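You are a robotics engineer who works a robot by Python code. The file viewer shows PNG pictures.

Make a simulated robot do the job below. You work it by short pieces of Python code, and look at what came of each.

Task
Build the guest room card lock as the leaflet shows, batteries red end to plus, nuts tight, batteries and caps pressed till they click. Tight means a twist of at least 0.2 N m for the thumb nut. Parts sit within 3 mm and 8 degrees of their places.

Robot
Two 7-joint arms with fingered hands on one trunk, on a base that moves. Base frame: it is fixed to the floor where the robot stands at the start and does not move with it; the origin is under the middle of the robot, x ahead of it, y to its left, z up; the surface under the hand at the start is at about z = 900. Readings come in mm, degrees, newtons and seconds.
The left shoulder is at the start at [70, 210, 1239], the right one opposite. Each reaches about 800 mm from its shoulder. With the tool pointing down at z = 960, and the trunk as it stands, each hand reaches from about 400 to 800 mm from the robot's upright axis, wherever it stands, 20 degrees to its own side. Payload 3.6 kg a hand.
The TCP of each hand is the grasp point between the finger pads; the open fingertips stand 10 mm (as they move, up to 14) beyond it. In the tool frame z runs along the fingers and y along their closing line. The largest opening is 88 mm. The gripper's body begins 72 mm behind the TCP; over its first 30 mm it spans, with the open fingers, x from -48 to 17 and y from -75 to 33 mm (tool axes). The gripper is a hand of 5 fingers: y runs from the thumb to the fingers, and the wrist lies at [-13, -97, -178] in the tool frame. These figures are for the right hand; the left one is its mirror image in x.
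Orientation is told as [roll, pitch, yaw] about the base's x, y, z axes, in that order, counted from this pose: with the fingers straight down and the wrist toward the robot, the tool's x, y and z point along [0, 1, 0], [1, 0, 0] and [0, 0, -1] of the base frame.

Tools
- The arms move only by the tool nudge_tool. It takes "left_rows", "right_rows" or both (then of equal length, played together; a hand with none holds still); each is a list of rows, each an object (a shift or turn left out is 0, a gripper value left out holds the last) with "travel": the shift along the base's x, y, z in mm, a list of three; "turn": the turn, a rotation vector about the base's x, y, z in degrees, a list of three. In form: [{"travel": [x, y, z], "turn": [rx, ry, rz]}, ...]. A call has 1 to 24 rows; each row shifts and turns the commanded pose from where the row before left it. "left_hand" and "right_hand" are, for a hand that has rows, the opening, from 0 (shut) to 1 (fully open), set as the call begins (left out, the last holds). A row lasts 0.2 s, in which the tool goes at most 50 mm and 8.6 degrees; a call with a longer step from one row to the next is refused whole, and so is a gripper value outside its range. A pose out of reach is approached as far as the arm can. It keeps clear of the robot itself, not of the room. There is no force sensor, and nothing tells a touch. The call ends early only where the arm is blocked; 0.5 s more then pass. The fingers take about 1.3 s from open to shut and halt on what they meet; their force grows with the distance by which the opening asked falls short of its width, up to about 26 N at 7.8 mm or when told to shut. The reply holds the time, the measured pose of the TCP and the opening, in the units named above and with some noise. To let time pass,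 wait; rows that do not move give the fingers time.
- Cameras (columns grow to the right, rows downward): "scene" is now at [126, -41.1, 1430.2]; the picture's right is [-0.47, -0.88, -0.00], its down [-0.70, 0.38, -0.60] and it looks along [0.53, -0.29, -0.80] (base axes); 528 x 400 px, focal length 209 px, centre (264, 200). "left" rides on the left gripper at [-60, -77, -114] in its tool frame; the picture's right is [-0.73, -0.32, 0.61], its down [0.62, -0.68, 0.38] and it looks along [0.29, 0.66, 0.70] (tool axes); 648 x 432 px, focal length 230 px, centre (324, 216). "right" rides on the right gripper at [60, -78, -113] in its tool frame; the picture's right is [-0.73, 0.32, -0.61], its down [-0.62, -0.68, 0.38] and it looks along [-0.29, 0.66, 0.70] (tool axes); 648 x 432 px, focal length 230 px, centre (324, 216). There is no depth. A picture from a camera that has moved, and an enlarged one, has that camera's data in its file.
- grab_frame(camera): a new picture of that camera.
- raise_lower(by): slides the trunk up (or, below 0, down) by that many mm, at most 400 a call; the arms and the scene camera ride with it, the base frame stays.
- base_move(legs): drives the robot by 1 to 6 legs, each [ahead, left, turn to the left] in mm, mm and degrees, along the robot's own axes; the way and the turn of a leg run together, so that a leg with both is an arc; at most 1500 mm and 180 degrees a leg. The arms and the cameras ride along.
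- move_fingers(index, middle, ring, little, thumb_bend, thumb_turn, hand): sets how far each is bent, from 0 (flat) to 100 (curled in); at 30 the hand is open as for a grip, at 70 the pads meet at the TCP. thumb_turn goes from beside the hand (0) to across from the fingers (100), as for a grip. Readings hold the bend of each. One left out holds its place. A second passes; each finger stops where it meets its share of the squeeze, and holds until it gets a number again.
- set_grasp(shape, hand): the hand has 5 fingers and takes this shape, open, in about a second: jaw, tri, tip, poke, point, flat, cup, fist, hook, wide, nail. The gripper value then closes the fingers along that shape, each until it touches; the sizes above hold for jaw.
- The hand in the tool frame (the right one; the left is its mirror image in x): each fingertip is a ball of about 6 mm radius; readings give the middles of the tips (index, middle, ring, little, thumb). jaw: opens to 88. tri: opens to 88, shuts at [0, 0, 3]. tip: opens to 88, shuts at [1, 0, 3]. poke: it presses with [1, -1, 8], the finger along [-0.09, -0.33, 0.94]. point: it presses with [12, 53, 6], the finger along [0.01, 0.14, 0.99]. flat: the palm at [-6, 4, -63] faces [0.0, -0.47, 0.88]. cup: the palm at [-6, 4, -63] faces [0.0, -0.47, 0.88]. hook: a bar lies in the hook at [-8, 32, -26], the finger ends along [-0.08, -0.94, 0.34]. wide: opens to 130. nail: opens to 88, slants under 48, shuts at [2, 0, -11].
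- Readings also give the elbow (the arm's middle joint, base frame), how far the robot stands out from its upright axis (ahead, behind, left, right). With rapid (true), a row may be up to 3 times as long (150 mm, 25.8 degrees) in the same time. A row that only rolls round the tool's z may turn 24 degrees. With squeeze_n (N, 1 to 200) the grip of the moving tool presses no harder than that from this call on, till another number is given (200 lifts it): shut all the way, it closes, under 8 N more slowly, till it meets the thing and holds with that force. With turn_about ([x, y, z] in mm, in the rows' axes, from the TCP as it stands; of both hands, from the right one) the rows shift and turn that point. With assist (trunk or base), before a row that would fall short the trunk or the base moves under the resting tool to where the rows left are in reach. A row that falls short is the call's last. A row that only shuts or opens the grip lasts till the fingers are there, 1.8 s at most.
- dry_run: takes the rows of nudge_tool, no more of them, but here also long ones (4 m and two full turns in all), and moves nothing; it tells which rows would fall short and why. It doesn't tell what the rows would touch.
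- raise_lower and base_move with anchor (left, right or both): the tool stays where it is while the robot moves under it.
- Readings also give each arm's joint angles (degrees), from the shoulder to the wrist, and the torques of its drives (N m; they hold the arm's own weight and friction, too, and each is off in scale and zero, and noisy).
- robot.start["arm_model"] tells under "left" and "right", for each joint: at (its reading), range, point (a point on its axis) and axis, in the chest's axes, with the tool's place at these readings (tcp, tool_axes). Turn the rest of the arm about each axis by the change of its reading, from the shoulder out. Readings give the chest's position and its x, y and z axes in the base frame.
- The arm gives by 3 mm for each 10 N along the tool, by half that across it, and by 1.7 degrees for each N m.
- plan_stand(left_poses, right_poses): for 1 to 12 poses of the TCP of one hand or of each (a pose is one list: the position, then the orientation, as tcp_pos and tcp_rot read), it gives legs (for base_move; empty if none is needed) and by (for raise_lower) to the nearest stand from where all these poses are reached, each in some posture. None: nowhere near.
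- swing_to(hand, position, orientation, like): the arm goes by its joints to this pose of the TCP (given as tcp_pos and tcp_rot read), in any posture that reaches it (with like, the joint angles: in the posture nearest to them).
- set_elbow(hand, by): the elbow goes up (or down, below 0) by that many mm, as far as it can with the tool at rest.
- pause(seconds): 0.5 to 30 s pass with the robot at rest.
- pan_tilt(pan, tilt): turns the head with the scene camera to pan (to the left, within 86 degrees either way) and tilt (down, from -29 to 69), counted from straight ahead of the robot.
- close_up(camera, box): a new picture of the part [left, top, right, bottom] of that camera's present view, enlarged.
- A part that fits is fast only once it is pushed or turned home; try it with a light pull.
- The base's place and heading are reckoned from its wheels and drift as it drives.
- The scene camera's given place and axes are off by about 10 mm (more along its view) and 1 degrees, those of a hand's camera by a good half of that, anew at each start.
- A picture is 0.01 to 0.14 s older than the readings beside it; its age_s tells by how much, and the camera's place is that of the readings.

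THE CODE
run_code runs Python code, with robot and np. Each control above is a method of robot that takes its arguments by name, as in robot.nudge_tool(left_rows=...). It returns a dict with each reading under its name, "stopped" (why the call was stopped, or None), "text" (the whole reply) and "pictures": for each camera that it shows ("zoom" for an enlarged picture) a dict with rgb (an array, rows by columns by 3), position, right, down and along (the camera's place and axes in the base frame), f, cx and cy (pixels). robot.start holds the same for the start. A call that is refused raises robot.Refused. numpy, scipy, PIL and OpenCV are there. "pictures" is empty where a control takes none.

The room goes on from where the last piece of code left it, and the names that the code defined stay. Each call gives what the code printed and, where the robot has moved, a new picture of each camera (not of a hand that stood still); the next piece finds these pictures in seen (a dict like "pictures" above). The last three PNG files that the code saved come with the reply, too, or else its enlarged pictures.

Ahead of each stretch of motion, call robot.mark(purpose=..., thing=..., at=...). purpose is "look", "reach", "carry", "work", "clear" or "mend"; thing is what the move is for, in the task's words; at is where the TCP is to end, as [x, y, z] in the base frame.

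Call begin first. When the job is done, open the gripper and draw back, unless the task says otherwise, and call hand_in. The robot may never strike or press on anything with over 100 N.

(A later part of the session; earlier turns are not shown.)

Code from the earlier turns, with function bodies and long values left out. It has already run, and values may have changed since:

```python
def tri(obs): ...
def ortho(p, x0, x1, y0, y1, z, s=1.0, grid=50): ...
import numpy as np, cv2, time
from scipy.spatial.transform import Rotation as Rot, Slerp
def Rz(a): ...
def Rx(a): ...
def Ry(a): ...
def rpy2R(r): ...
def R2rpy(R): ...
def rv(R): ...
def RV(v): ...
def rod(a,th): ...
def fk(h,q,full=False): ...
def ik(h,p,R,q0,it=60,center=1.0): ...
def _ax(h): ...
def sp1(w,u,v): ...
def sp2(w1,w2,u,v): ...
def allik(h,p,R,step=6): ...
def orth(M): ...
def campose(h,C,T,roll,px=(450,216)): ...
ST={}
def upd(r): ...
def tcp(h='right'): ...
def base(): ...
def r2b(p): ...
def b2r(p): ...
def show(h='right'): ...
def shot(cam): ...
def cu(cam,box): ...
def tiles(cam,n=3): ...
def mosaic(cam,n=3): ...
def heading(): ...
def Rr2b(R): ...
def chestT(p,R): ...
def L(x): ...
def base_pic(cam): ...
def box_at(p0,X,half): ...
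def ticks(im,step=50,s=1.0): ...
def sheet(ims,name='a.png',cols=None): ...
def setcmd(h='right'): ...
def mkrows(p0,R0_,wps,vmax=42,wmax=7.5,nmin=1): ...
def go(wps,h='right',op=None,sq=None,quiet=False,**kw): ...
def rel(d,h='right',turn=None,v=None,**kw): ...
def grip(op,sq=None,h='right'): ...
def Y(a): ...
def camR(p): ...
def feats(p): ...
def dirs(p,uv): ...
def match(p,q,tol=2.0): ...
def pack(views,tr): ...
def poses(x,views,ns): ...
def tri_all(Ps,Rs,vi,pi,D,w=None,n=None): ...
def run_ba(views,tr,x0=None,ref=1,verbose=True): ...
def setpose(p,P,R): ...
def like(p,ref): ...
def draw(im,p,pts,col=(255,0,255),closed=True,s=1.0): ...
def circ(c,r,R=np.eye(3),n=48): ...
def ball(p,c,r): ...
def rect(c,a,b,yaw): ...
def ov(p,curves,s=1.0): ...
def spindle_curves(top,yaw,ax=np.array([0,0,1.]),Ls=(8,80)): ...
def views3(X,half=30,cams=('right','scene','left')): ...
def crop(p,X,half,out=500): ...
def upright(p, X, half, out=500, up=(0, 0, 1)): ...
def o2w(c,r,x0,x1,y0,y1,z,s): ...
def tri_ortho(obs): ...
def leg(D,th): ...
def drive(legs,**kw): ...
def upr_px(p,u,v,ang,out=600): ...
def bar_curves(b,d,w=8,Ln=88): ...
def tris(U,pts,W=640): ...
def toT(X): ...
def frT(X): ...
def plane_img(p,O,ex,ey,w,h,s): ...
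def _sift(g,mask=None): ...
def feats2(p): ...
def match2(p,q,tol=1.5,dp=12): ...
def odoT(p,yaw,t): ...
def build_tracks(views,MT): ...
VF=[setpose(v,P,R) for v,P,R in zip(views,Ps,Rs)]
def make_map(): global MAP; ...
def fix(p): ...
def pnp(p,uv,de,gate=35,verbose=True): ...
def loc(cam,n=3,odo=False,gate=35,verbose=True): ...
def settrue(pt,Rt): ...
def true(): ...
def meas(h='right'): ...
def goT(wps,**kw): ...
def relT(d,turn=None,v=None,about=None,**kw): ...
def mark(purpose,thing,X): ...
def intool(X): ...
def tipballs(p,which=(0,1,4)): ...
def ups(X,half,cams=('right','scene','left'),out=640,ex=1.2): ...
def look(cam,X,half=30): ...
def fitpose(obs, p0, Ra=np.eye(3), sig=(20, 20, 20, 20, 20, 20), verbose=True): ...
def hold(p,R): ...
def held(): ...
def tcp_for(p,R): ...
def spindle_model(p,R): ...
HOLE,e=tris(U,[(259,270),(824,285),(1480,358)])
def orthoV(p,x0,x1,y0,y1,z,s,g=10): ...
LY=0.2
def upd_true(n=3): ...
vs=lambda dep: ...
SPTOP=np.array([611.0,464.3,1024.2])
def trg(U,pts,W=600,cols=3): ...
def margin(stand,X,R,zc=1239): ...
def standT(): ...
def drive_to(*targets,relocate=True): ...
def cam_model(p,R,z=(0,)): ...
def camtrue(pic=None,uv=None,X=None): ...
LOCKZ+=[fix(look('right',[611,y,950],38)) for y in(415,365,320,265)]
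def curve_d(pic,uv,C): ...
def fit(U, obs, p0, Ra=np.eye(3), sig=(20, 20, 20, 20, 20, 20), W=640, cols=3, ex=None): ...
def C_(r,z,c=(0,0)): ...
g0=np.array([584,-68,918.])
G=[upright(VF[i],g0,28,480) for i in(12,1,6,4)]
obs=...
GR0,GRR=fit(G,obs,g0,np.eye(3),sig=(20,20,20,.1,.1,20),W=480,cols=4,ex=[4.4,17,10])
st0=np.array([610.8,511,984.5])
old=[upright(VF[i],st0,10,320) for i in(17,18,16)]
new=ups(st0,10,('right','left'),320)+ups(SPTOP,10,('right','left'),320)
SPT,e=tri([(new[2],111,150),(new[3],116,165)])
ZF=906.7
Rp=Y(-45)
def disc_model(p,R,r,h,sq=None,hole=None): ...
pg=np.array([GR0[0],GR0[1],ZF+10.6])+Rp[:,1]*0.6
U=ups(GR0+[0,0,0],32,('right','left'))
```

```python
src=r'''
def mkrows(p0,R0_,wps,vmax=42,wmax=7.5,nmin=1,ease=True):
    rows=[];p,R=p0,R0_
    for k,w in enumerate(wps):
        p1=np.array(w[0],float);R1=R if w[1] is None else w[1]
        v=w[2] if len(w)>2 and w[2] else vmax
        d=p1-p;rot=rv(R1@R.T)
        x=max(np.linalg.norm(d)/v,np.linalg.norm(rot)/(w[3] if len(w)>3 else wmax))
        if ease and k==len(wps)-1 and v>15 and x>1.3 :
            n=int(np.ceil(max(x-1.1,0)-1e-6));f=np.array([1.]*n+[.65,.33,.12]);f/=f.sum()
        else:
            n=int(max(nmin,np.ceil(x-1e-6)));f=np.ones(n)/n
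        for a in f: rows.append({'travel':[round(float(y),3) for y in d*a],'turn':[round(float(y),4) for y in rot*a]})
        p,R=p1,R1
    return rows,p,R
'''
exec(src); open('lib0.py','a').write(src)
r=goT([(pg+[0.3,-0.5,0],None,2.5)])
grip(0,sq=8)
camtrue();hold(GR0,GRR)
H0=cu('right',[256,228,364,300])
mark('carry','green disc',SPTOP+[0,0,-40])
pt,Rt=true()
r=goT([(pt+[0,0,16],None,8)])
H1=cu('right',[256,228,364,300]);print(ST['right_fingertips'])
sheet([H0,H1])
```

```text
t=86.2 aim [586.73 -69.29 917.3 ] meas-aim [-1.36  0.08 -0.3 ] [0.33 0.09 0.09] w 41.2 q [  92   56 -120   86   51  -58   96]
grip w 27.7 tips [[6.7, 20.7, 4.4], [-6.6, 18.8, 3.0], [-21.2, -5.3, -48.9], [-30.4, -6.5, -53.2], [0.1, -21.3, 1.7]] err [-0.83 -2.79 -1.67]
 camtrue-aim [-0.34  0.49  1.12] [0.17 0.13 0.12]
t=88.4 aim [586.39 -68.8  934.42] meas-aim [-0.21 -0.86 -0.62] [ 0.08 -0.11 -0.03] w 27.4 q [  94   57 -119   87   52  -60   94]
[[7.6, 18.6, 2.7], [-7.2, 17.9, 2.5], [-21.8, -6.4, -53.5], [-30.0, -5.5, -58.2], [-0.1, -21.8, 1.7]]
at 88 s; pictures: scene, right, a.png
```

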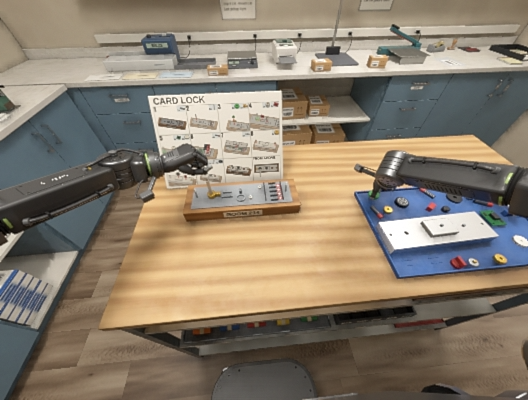

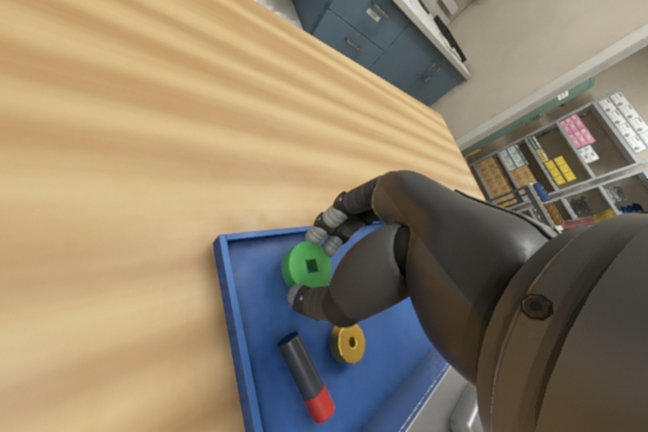

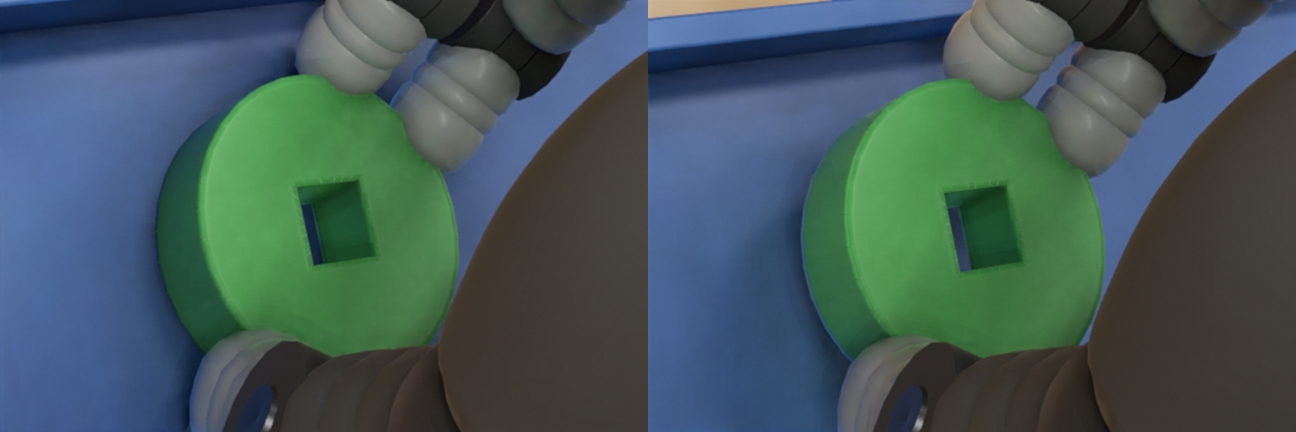

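```python
hp,hR=held()
U=ups(hp,30,('left','scene'))
sheet(U)
```

```text
at 88 s; pictures: a.png
```

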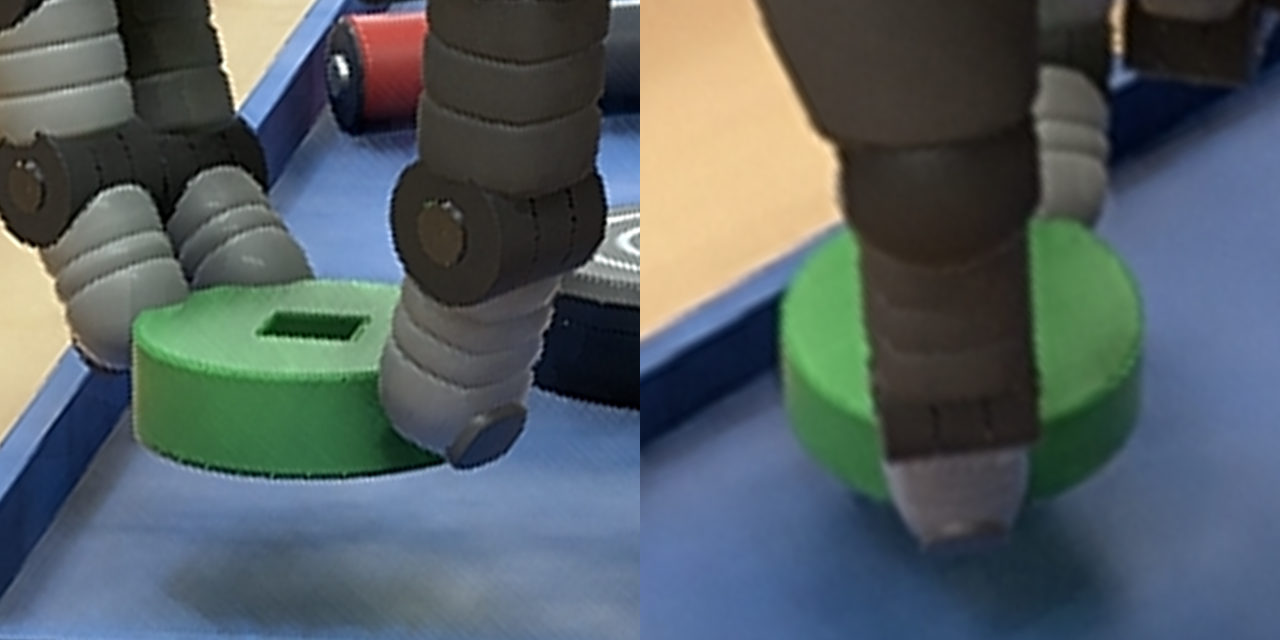

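```python
pt,Rt=true();s=standT()
pg,Rg=tcp_for(SPTOP+[0,0,40],Rz(90+LY))
r=goT([(pt+[0,15,50],None,30),([605,s[1]-105,1062],Rg,42)],wmax=8.0)
drive_to((0,568,0))
upd_true();loc('left')
hp,hR=held()
U=ups(hp-[0,0,5],28)
sheet([ov(p,disc_model(hp,hR,17.1,10,8.7)) for p in U])
```

```text
t=92.8 aim [ 605.    238.66 1062.  ] meas-aim [-1.36  0.89 -2.2 ] [-0.16 -0.06 -0.1 ] w 27.2 q [ 101   38 -105   88   98  -45    1]
 loc scene n 633 / 779 near 0 d [-0.82 -4.1   0.24] [ 0.01  0.   -0.02] sd 0.13
stand [ -2.7  559.09  -0.02] t 95.2 tcp [ 599.96  452.07 1060.7 ]
 loc right n 483 / 652 near 432 d [-0.38 -0.33  0.77] [ 0.01 -0.03 -0.04] sd 0.07
 true-aim [0.47 0.67 0.48] [-0.11 -0.   -0.17]
 loc left n 707 / 1005 near 626 d [ 0.48 -0.26  0.05] [ 0.03  0.06 -0.08] sd 0.07
at 95 s; pictures: scene, right, left, a.png
```

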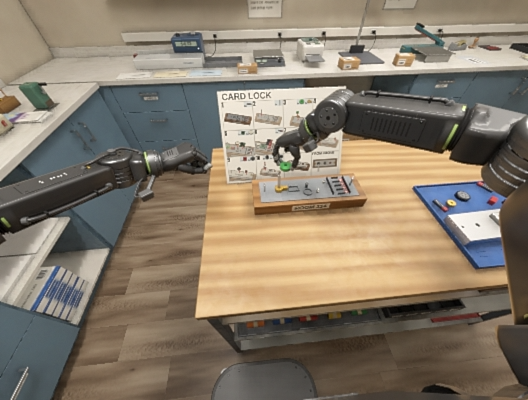

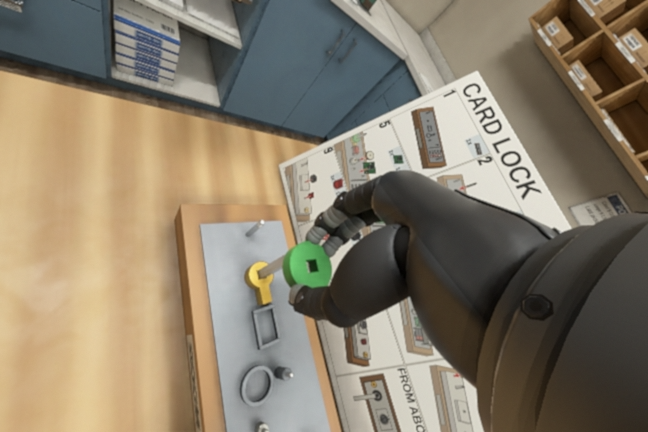

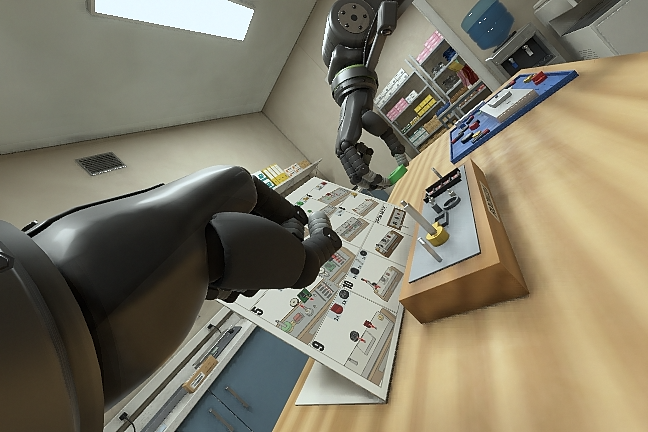

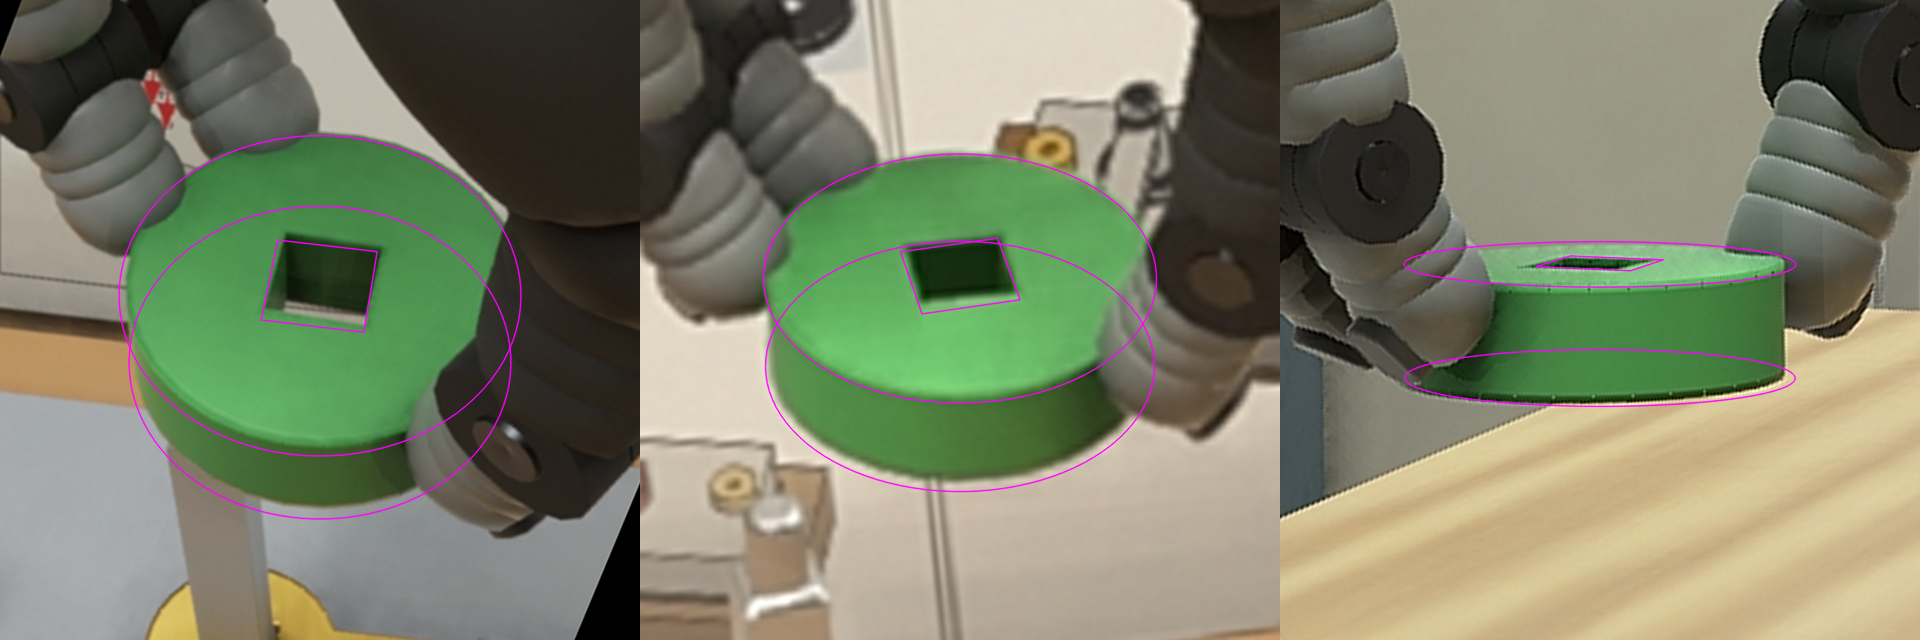

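```python
obs=[(lambda a:(a,-a,0),[(284,232),(903,245)]),(lambda a:(-a,-a,0),[(383,245),(1000,236)]),(lambda a:(-a,a,0),[(368,329),(1018,292)]),(lambda a:(a,a,0),[(266,314),(922,303)]),
 (C_(16.9,-0.2),[(126,280),(330,131),(320,446),(200,408),(960,152),(766,285),(950,395),(1600,291),(1600,243),(1760,278)]),
 (C_(16.9,-9.9),[(320,505),(200,470),(950,479),(1600,403),(1750,390)]),(('cyl',17),[(1786,330),(770,335)])]
hp,hR=fit(U,obs,hp,hR,ex=[4.4]);hold(hp,hR)
Rg_=Rz(90+LY)
pg,Rg=tcp_for(SPT+[0,0,10+2],Rg_)
r=goT([(pg+[0,0,10],Rg,10),(pg,Rg,5)])
upd_true(2);loc('left',2,verbose=False)
hp,hR=held();print(hp-SPT,Rot.from_matrix(hR).as_euler('zyx',degrees=True)[::-1])
U=ups(hp-[0,0,10],26,('right','left'),out=520)
sheet([ov(p,disc_model(hp,hR,17,10,8.7)+[(circ(SPT-[0,0,1],3),(255,0,0))]) for p in U])
```

```text
fit [ 600.93  452.04 1059.44] tilt/yaw [-0.25  0.33 88.41] ex [4.32] sd [0.08 0.05 0.08 0.36 0.31 0.63 0.05] rms 0.15 max 0.40
t=96.7 aim [ 612.43  467.43 1037.96] meas-aim [-0.18  0.57 -1.06] [ 0.15  0.06 -0.22] w 27.6 q [  97   35 -104   83   98  -43   -2]
 loc right n 386 / 484 near 375 d [-0.68 -0.78  0.15] [0.01 0.05 0.07] sd 0.13
 true-aim [-0.18  0.06  0.23] [ 0.14 -0.03 -0.29]
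[-0.18  0.07 12.23] [ 0.14 -0.03 89.91]
at 97 s; pictures: scene, right, a.png
```

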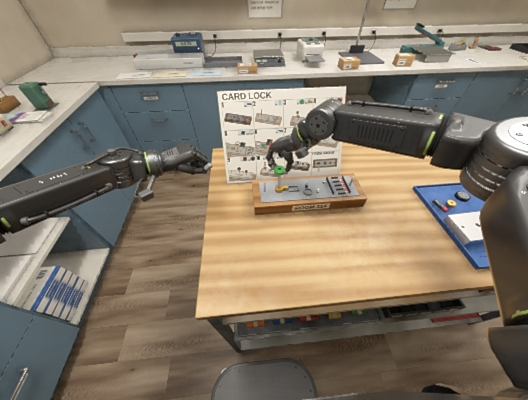

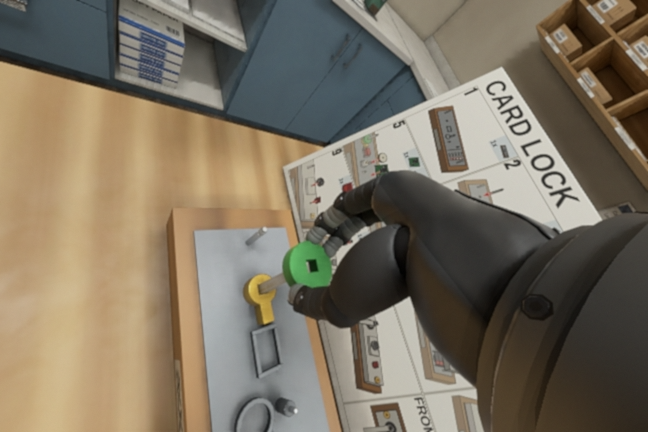

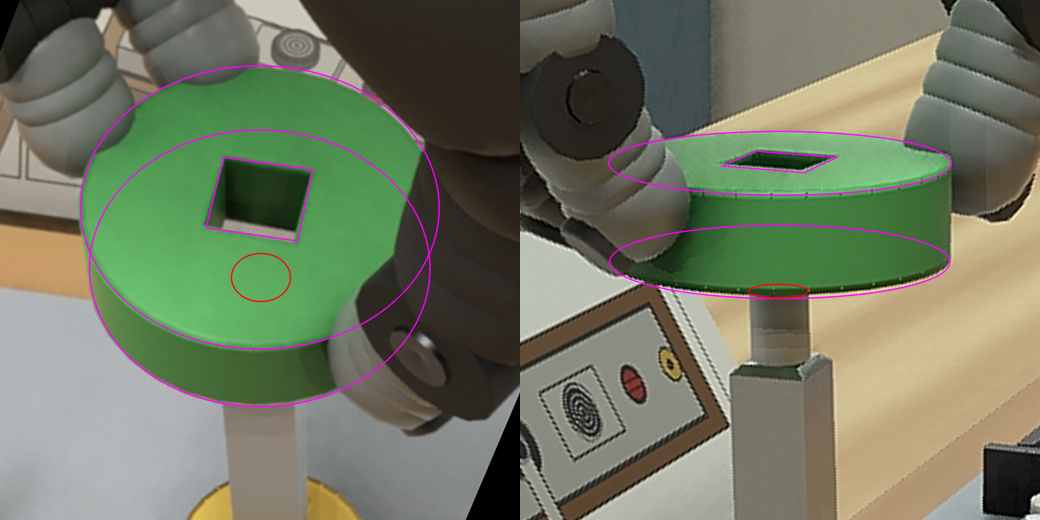

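```python
pg,Rg=tcp_for(SPT+[0,0,10-3],Rg_)
r=goT([(pg,Rg,3),(pg+[-0.3,-0.4,-13],Rg,3.5)])
upd_true(2)
hp,hR=held();print(hp-SPT)
U=ups(hp-[0,0,4],26,('right','left'),out=420)
sheet([ov(p,disc_model(hp,hR,17,10,8.7)) for p in U])
```

```text
t=98.5 aim [ 612.13  467.03 1019.96] meas-aim [-0.2   0.96  0.04] [ 0.16 -0.08  0.18] w 28.6 q [  95   35 -104   82   98  -42   -3]
 loc right n 361 / 485 near 347 d [ 0.38  0.17 -0.18] [0.04 0.07 0.01] sd 0.11
 true-aim [ 0.65  0.66 -0.17] [0.1  0.06 0.22]
[ 0.35  0.26 -6.17]
at 98 s; pictures: scene, right, a.png
```

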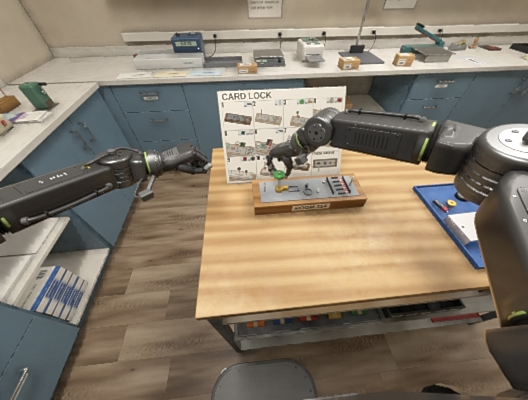

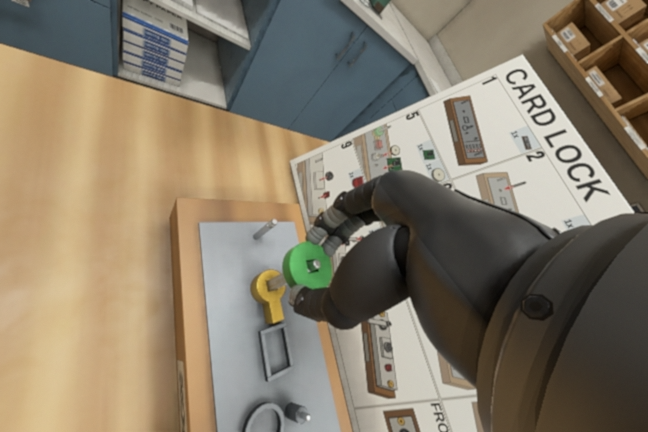

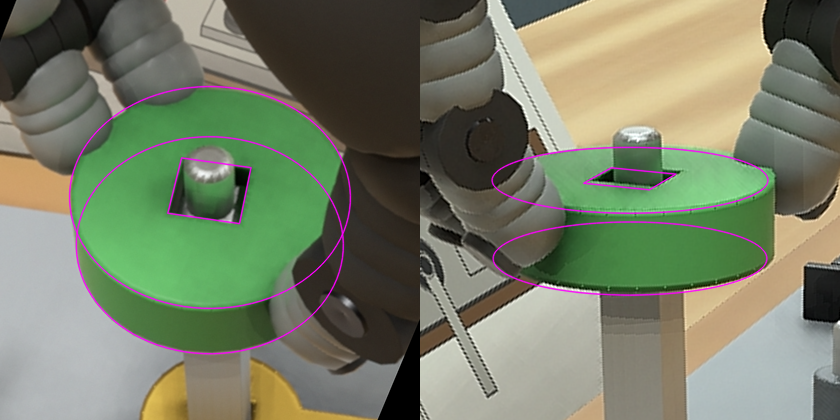

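```python
pg,Rg=tcp_for([611.5,464.8,947.64+24+2.5],Rg_)
r=goT([(pg,Rg,9)])
mark('clear','green disc',SPTOP+[0,0,30])
grip(0.52)
pt,Rt=true()
r=goT([(pt+[0,0,80],None,30)])
loc('left',2,verbose=False);upd_true(2)
U=ups(HOLE+[0,-5,14],34,('left',),out=480)
f0=np.array([611,416,951.]);g0=np.array([597,372,955.])
F=[upright(p,f0,24,480) for p in(LOCKZ[12],fix(look('left',f0,30)),fix(look('right',f0,30)))]
Rg4=[upright(p,g0,32,480) for p in(LOCKZ[13],LOCKZ[6],fix(look('left',g0,40)),fix(look('right',g0,40)))]
sheet([ov(U[0],disc_model(HOLE+[0,0,24],Rg_,17,10,8.7))]+F+Rg4,cols=4)
```

```text
t=99.9 aim [610.97 465.47 975.88] meas-aim [ 1.91 -1.72  0.42] [-0.29  0.18  0.28] w 27.4 q [  91   34 -106   81   96  -37   -4]
grip w 45.2 tips [[7.3, 28.8, 3.3], [-7.1, 29.4, 4.0], [-20.3, -5.8, -47.7], [-30.5, -6.6, -52.7], [0.4, -29.6, 2.7]] err [ 2.46 -1.31  0.96]
t=102.9 aim [ 610.97  465.47 1055.88] meas-aim [ 1.31  0.73 -1.08] [-0.43  0.17  0.28] w 45.2 q [  99   35 -104   83  101  -45   -4]
 loc right n 415 / 519 near 398 d [-0.17 -0.6   0.7 ] [ 0.03  0.02 -0.05] sd 0.11
 true-aim [ 1.31 -0.33 -1.1 ] [-0.43  0.08  0.22]
at 103 s; pictures: scene, right, a.png
```

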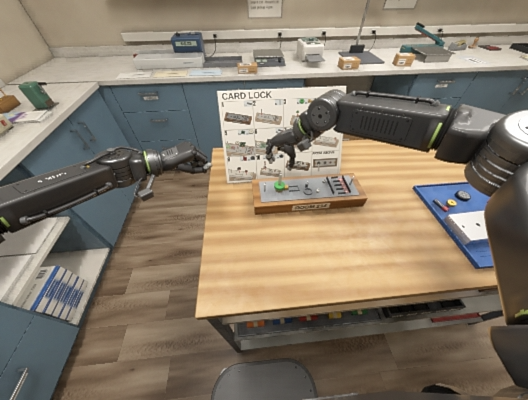

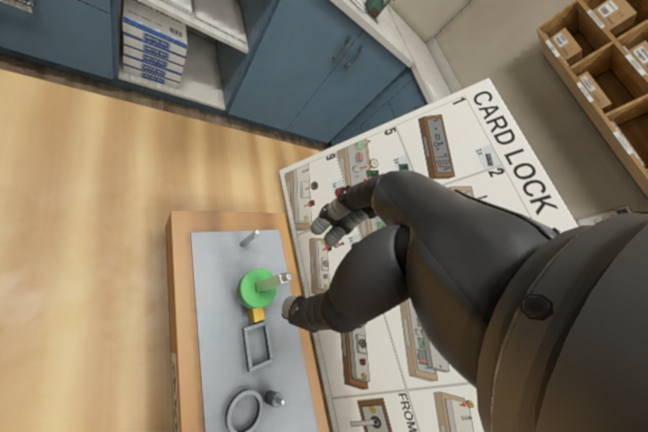

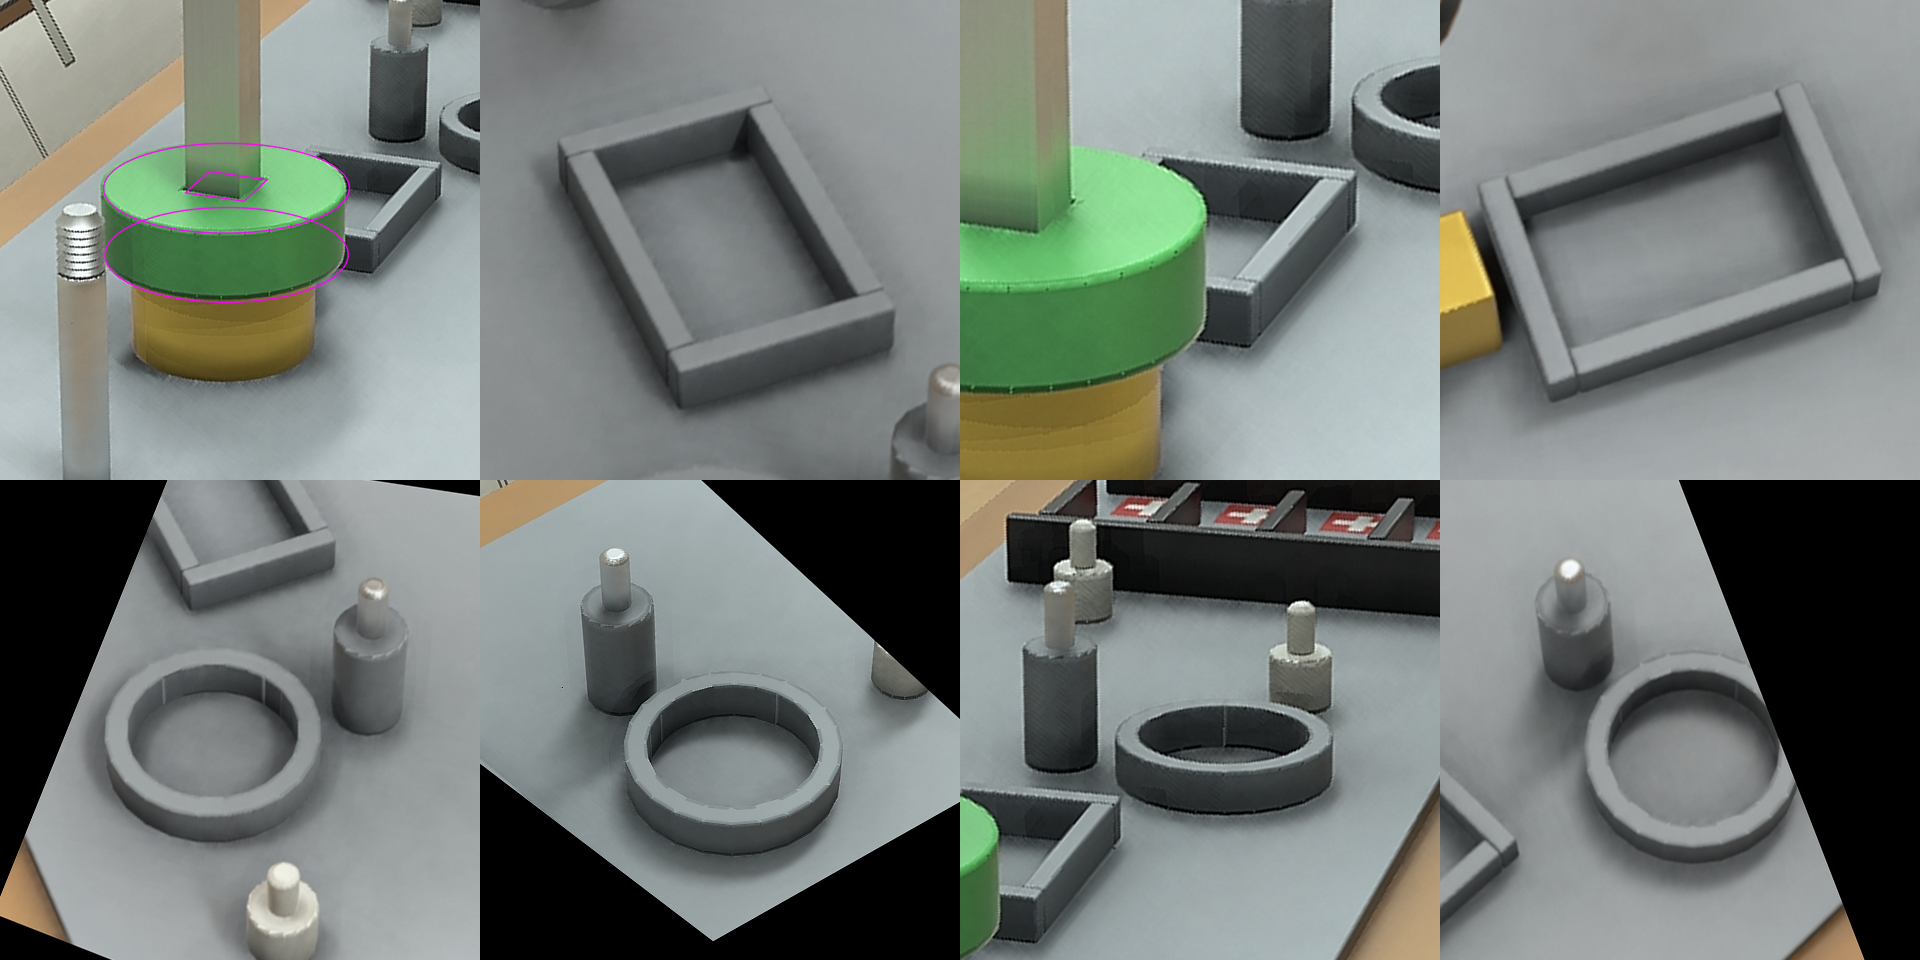

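```python
UU=[U[0]]+F+Rg4
obs=[(lambda a,b,c,d:(-a,b,0),[(559,141),(1549,385)]),(lambda a,b,c,d:(a,b,0),[(764,87),(1479,182)]),(lambda a,b,c,d:(a,-b,0),[(893,305),(1802,84)]),(lambda a,b,c,d:(-a,-b,0),[(680,369),(1882,272),(1355,172)]),
(lambda a,b,c,d:(c,d,0),[(1514,199),(750,108)]),(lambda a,b,c,d:(c,-d,0),[(1781,114)]),(lambda a,b,c,d:(-c,-d,0),[(1846,256),(692,341)]),(lambda a,b,c,d:(-c,d,0),[(1573,347),(585,150)])]
FR,FRR=fit(UU,obs,np.array([611,416,952.6]),sig=(20,20,20,.05,.05,5),W=480,cols=4,ex=[11,17,8,14])
obs=[(lambda a,b:C_(a,0),[(106,735),(321,735),(213,649),(213,812),(626,747),(842,747),(734,672),(734,825),(1116,737),(1333,737),(1224,701),(1224,772),(1585,745),(1690,652)]),(lambda a,b:C_(b,0),[(128,731),(298,731),(213,668),(213,797),(648,745),(820,745),(734,686),(734,808),(1607,745),(1690,671),(1690,827)])]
RING,_=fit(UU,obs,np.array([593.5,374,953.6]),sig=(20,20,20,.05,.05,.05),W=480,cols=4,ex=[14.5,11.5])
AXT,e=trg(UU,[(374,589),(614,555),(1059,586),(1569,568)],480,4);print('axle top',AXT,e)
print('axle shoulder',trg(UU,[(371,630),(617,604),(1060,645)],480,4))
print('so1 top',trg(UU,[(283,875),(1301,605)],480,4),trg(UU,[(282,910),(1301,652)],480,4))
m0=np.array([338,-230,922.]);b0=np.array([528,-238,915.])
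M=[upright(VF[i],m0,24,480) for i in(2,5,6,10)]+[upright(VF[i],b0,24,480) for i in(8,7,6,4)]
sheet(M,cols=4)
```

```text
fit [611.22 416.04 953.54] tilt/yaw [-0.01  0.    0.34] ex [11.18 17.11  8.6  14.23] sd [0.06 0.05 0.08 0.05 0.05 0.16 0.06 0.07 0.08 0.08] rms 0.20 max 0.67
fit [593.45 372.93 953.52] tilt/yaw [-0.  0. -0.] ex [14.33 11.41] sd [0.05 0.06 0.08 0.05 0.05 0.05 0.05 0.06] rms 0.15 max 0.45
axle top [616.23 372.9  972.3 ] 0.2
axle shoulder (array([616.14, 372.98, 964.09]), 0.08)
so1 top (array([590.56, 341.66, 962.39]), 0.12) (array([590.48, 341.39, 955.33]), 0.18)
at 103 s; pictures: a.png
```

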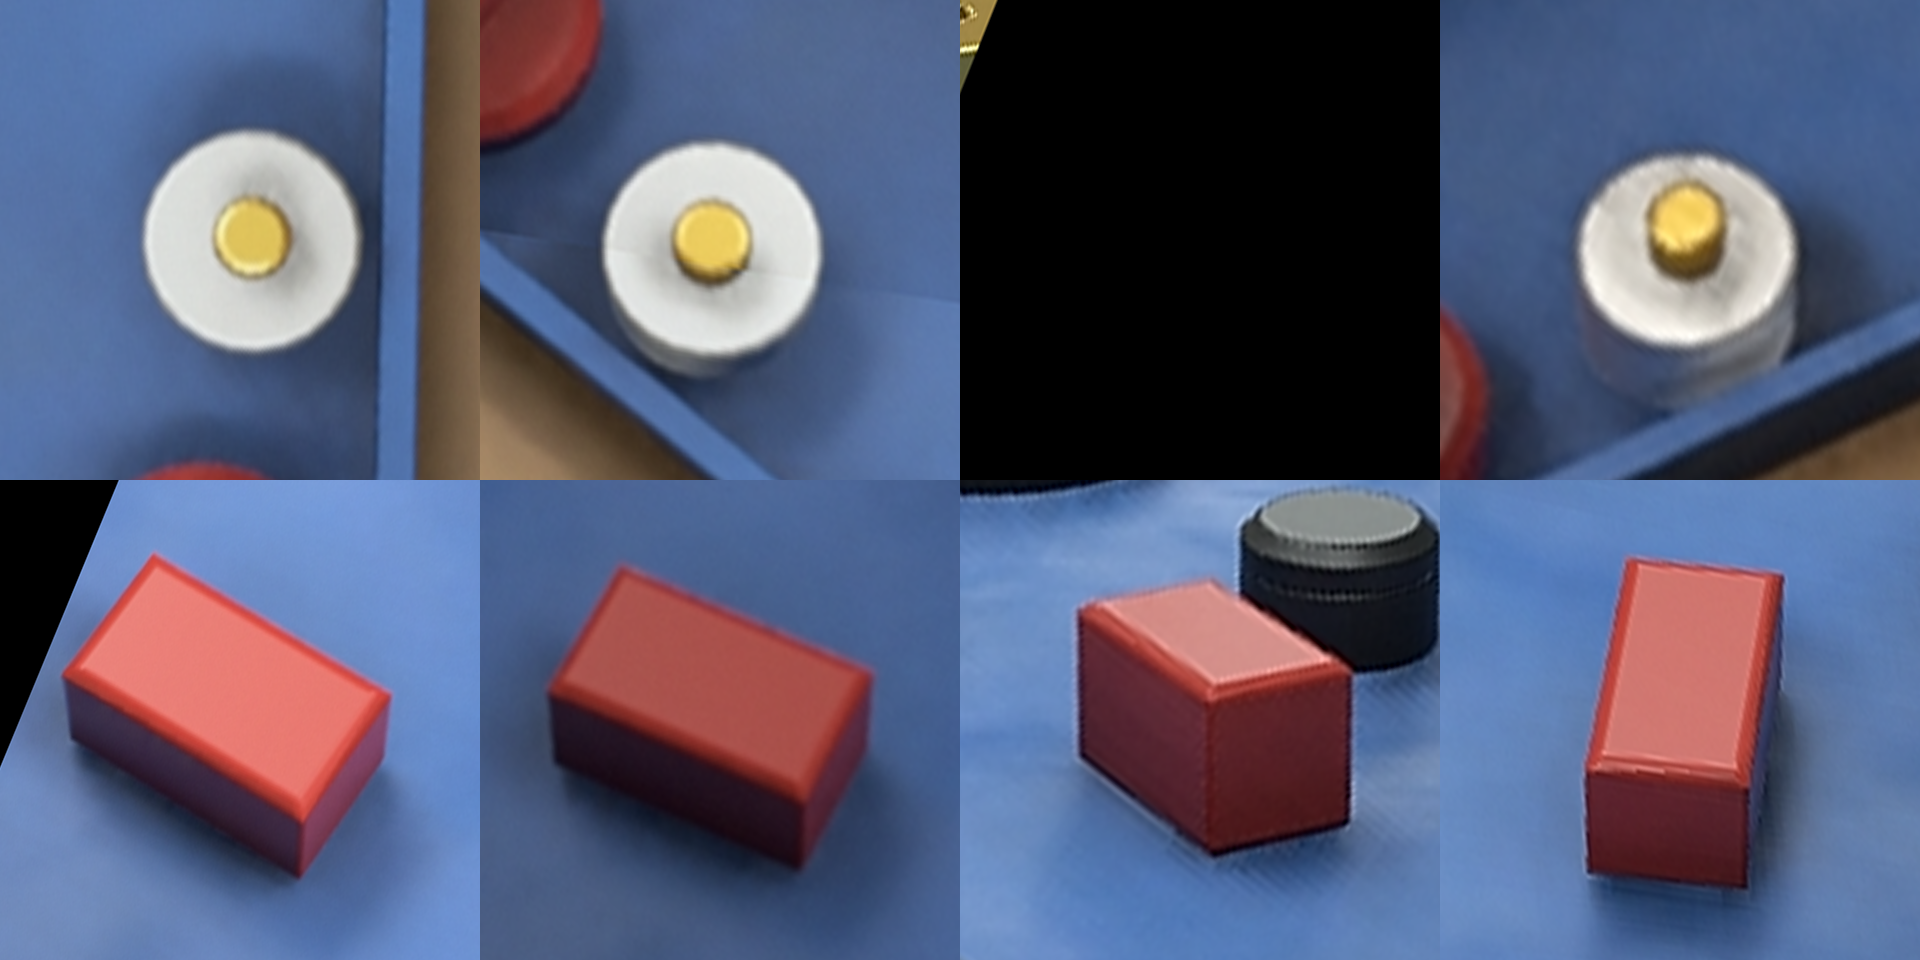

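```python
obs=[(lambda a,b,h:(a,b,-1),[(391,694),(874,674),(1079,607),(1627,559)]),(lambda a,b,h:(a,-b,-1),[(302,823),(805,800),(1784,575)]),(lambda a,b,h:(-a,-b,-1),[(64,676),(549,690),(1352,672),(1749,787)]),(lambda a,b,h:(-a,b,-1),[(155,553),(622,565),(1210,698),(1587,770)]),(lambda a,b,h:(-a,b,-h),[(1211,855),(1588,873)])]
BL0,BLR=fit(M,obs,np.array([528,-238,921.]),Rz(-55),sig=(20,20,20,.05,.05,20),W=480,cols=4,ex=[14,8,15])
obs=[(lambda r,h:C_(r,0),[(144,240),(361,240),(252,130),(252,353),(603,249),(822,249),(712,141),(712,357),(1579,250),(1798,250),(1688,152),(1688,346)]),(lambda r,h:(0,0,h),[(253,236),(712,236),(1687,217)])]
MO0,_=fit(M,obs,np.array([338,-230,924.]),sig=(20,20,20,.05,.05,.05),W=480,cols=4,ex=[11,7])
sheet([ortho(VF[5],310,420,-440,-170,917,5,10)])
for y in (100,200,300):
    print(y,[(a,margin((0,y,0),MO0,Y(a))[0]) for a in(-90,-60,-45,0,45,60,90)],margin((0,y,0),BL0,Y(35))[0])
print([(a,margin((0,470,0),RING,Y(a))[0]) for a in(-30,0,30,60,90)])
```

```text
fit [ 526.83 -237.76  924.8 ] tilt/yaw [  0.    -0.   -56.55] ex [13.86  7.88 17.3 ] sd [0.05 0.05 0.07 0.05 0.05 0.17 0.05 0.04 0.16] rms 0.16 max 0.36
fit [ 336.74 -230.03  922.35] tilt/yaw [-0.  0.  0.] ex [10.96  6.63] sd [0.07 0.06 0.25 0.05 0.05 0.05 0.05 0.37] rms 0.14 max 0.35
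100 [(-90, -1), (-60, 2), (-45, 0), (0, 3), (45, 16), (60, 22), (90, 30)] 46
200 [(-90, 10), (-60, 10), (-45, 9), (0, 17), (45, 33), (60, 34), (90, 20)] 41
300 [(-90, 5), (-60, 23), (-45, 24), (0, 36), (45, 29), (60, 21), (90, 7)] 26
[(-30, 15), (0, 27), (30, 39), (60, 42), (90, 24)]
at 103 s; pictures: a.png
```

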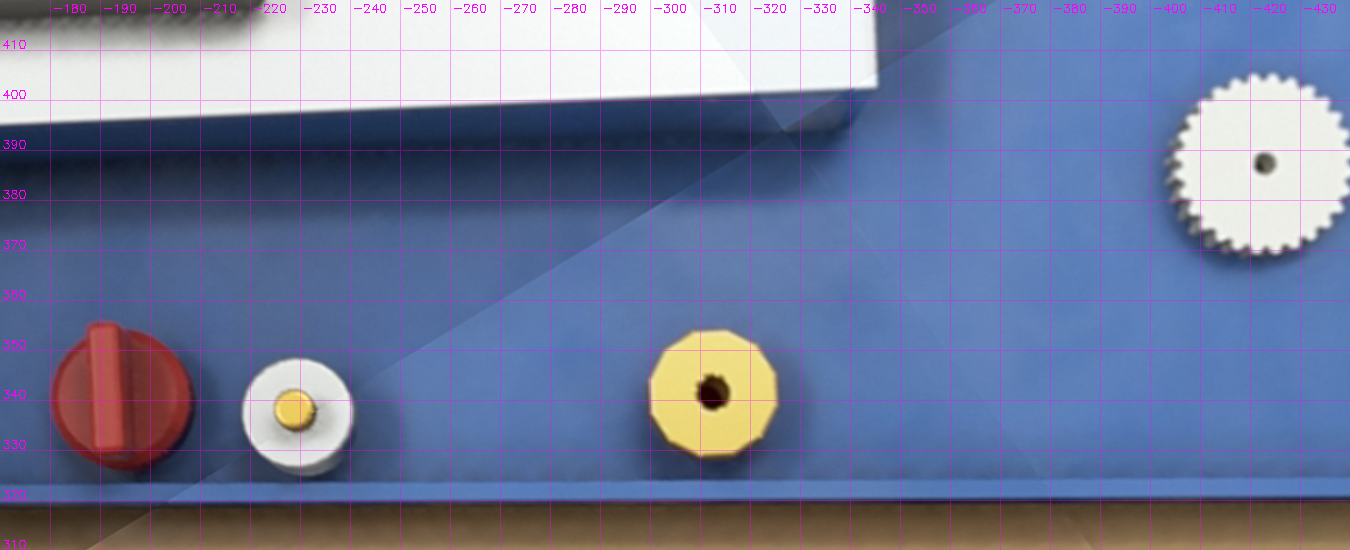

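```python
mark('reach','motor',MO0)
Rp=Y(-65)
drive_to((0,310,0))
r=goT([([480,20,1040],Y(-10)),(MO0+[0,0,40],Rp)],op=0.33,wmax=8.4)
camtrue();print(ST['right_fingertips'])
U=ups(MO0+[0,0,5],36,('right','scene'))
sheet([ov(p,disc_model(MO0,np.eye(3),11,16)+[circ(MO0+[0,0,6.6],3.5)]+tipballs(p)) for p in U])
```

```text
loc scene n 783 / 963 near 0 d [0.58 6.88 0.01] [-0.    0.01 -0.1 ] sd 0.11
stand [  0.19 309.98  -0.22] t 105.2 tcp [ 614.24  210.1  1055.2 ]
t=109.1 aim [ 336.74 -230.03  962.35] meas-aim [ 1.11  0.87 -0.05] [-0.22  0.01  0.08] w 28.4 q [  94  106 -113  122   40  -73   94]
 camtrue-aim [2.9  1.21 0.06] [-0.2  -0.12  0.04]
[[6.3, 20.3, 5.0], [-7.6, 20.8, 3.4], [-21.4, -6.1, -46.3], [-30.3, -7.1, -51.1], [0.6, -21.1, 1.7]]
at 109 s; pictures: scene, right, left, a.png
```

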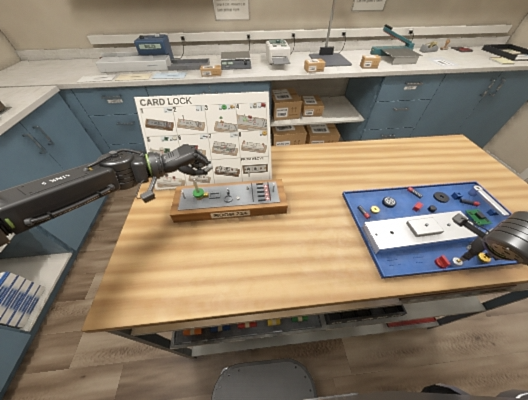

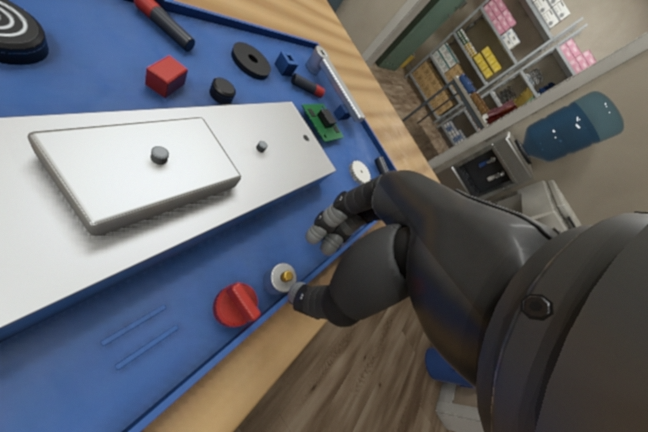

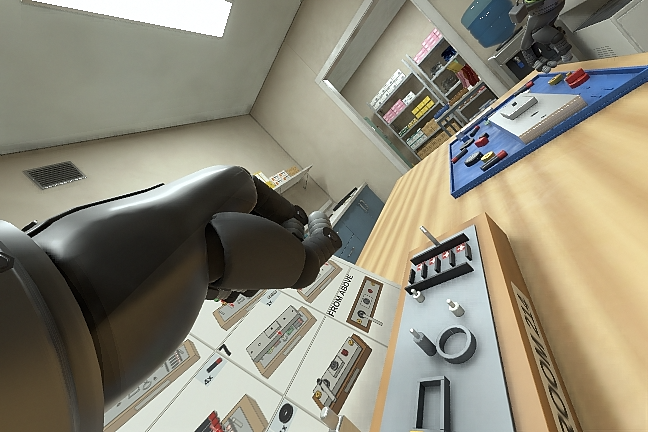

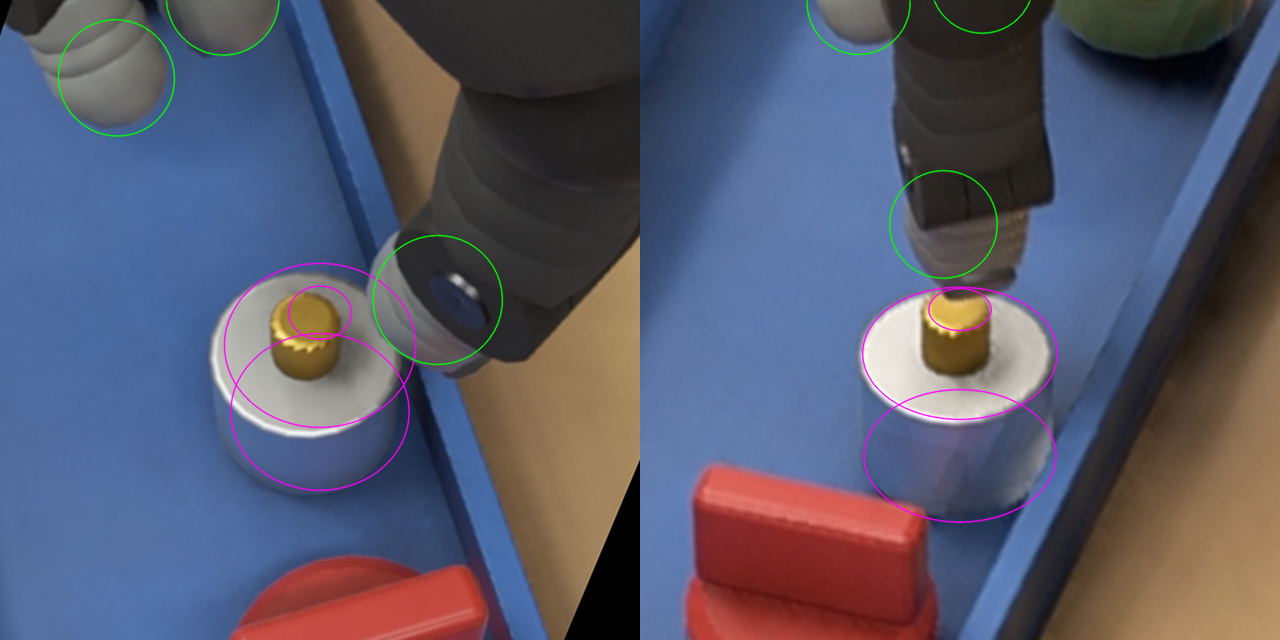

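```python
camtrue(U[0],(306,354),MO0)
Rp=Y(-68)
pg=np.array([MO0[0]+0.3,MO0[1],921.8])+Rp[:,1]*0.8
r=goT([(pg+[0,0,14],Rp,10),(pg,Rp,5)],op=0.30)
camtrue();print(ST['right_fingertips'])
U=ups(MO0+[0,0,0],32,('right','scene'),out=520)
sheet([ov(p,disc_model(MO0,np.eye(3),11,16)+tipballs(p)) for p in U])
```

```text
shift [-1.93 -1.03  0.  ]
 camtrue-aim [-1.93 -1.03  0.  ] [-0.  0.  0.]
t=110.8 aim [ 337.34 -230.77  921.8 ] meas-aim [-3.49  2.9   2.6 ] [ 0.06  0.13 -0.12] w 27.0 q [  91  102 -118  120   36  -70  103]
 camtrue-aim [-4.05  2.42  2.99] [ 0.09  0.04 -0.1 ]
[[7.2, 19.0, 4.7], [-6.8, 19.2, 3.3], [-21.4, -6.1, -46.3], [-30.3, -7.1, -51.1], [0.4, -19.1, 1.7]]
at 111 s; pictures: scene, right, a.png
```

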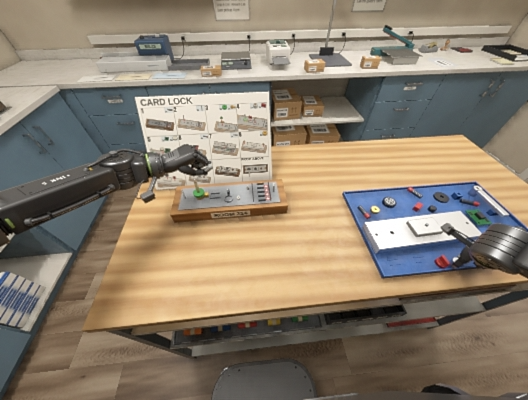

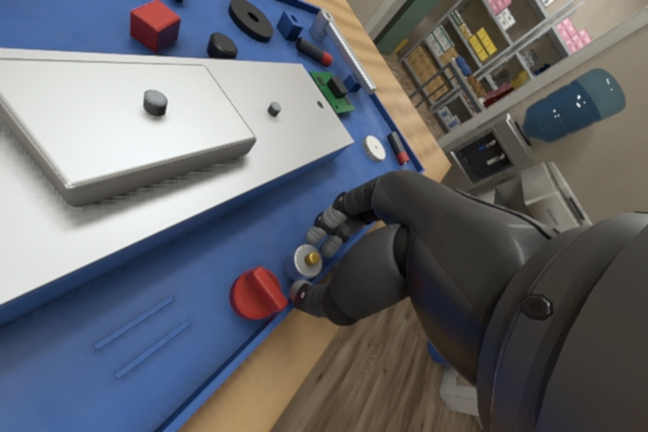

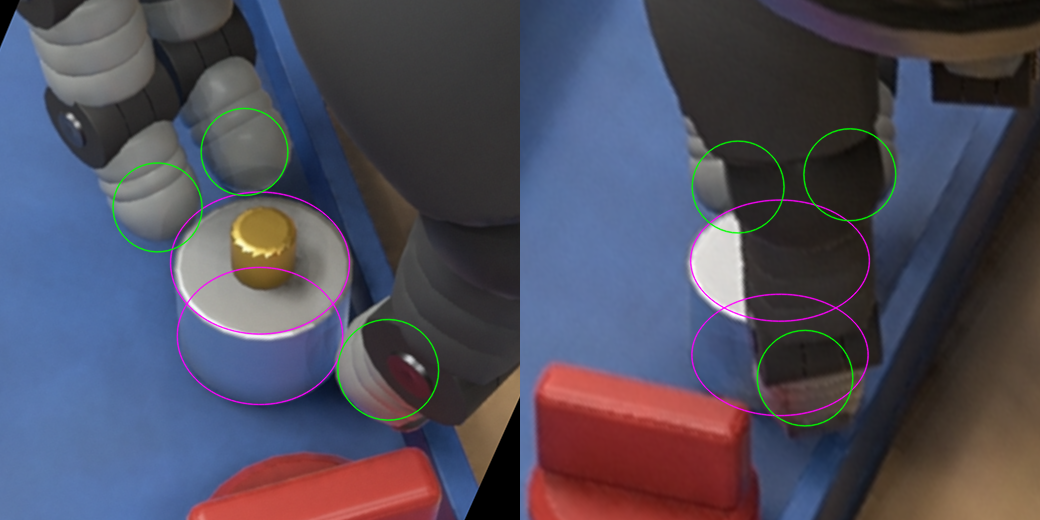

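```python
camtrue(U[0],(263,267),MO0)
pt,Rt=true();d=pg-pt;print(d)
r=goT([(pt+[d[0],d[1],0],None,2.5),(pg,None,2)])
camtrue();print(ST['right_fingertips'])
U=ups(MO0+[0,0,0],32,('right','scene'),out=520)
sheet([ov(p,disc_model(MO0,np.eye(3),11,16)+tipballs(p)) for p in U])
```

```text
shift [ 0.09 -1.14  0.  ]
 camtrue-aim [ 0.09 -1.14  0.  ] [-0. -0. -0.]
[ 3.96 -1.28 -2.99]
t=112.1 aim [ 337.34 -230.77  921.8 ] meas-aim [0.35 1.77 3.  ] [0.39 0.37 0.18] w 24.0 q [  91  101 -118  118   37  -70  102]
 camtrue-aim [0.45 1.56 4.14] [0.25 0.33 0.26]
[[7.2, 19.0, 4.7], [-6.8, 19.2, 3.3], [-21.4, -6.1, -46.3], [-30.3, -7.1, -51.1], [-3.2, -21.3, 2.3]]
at 112 s; pictures: scene, right, a.png
```

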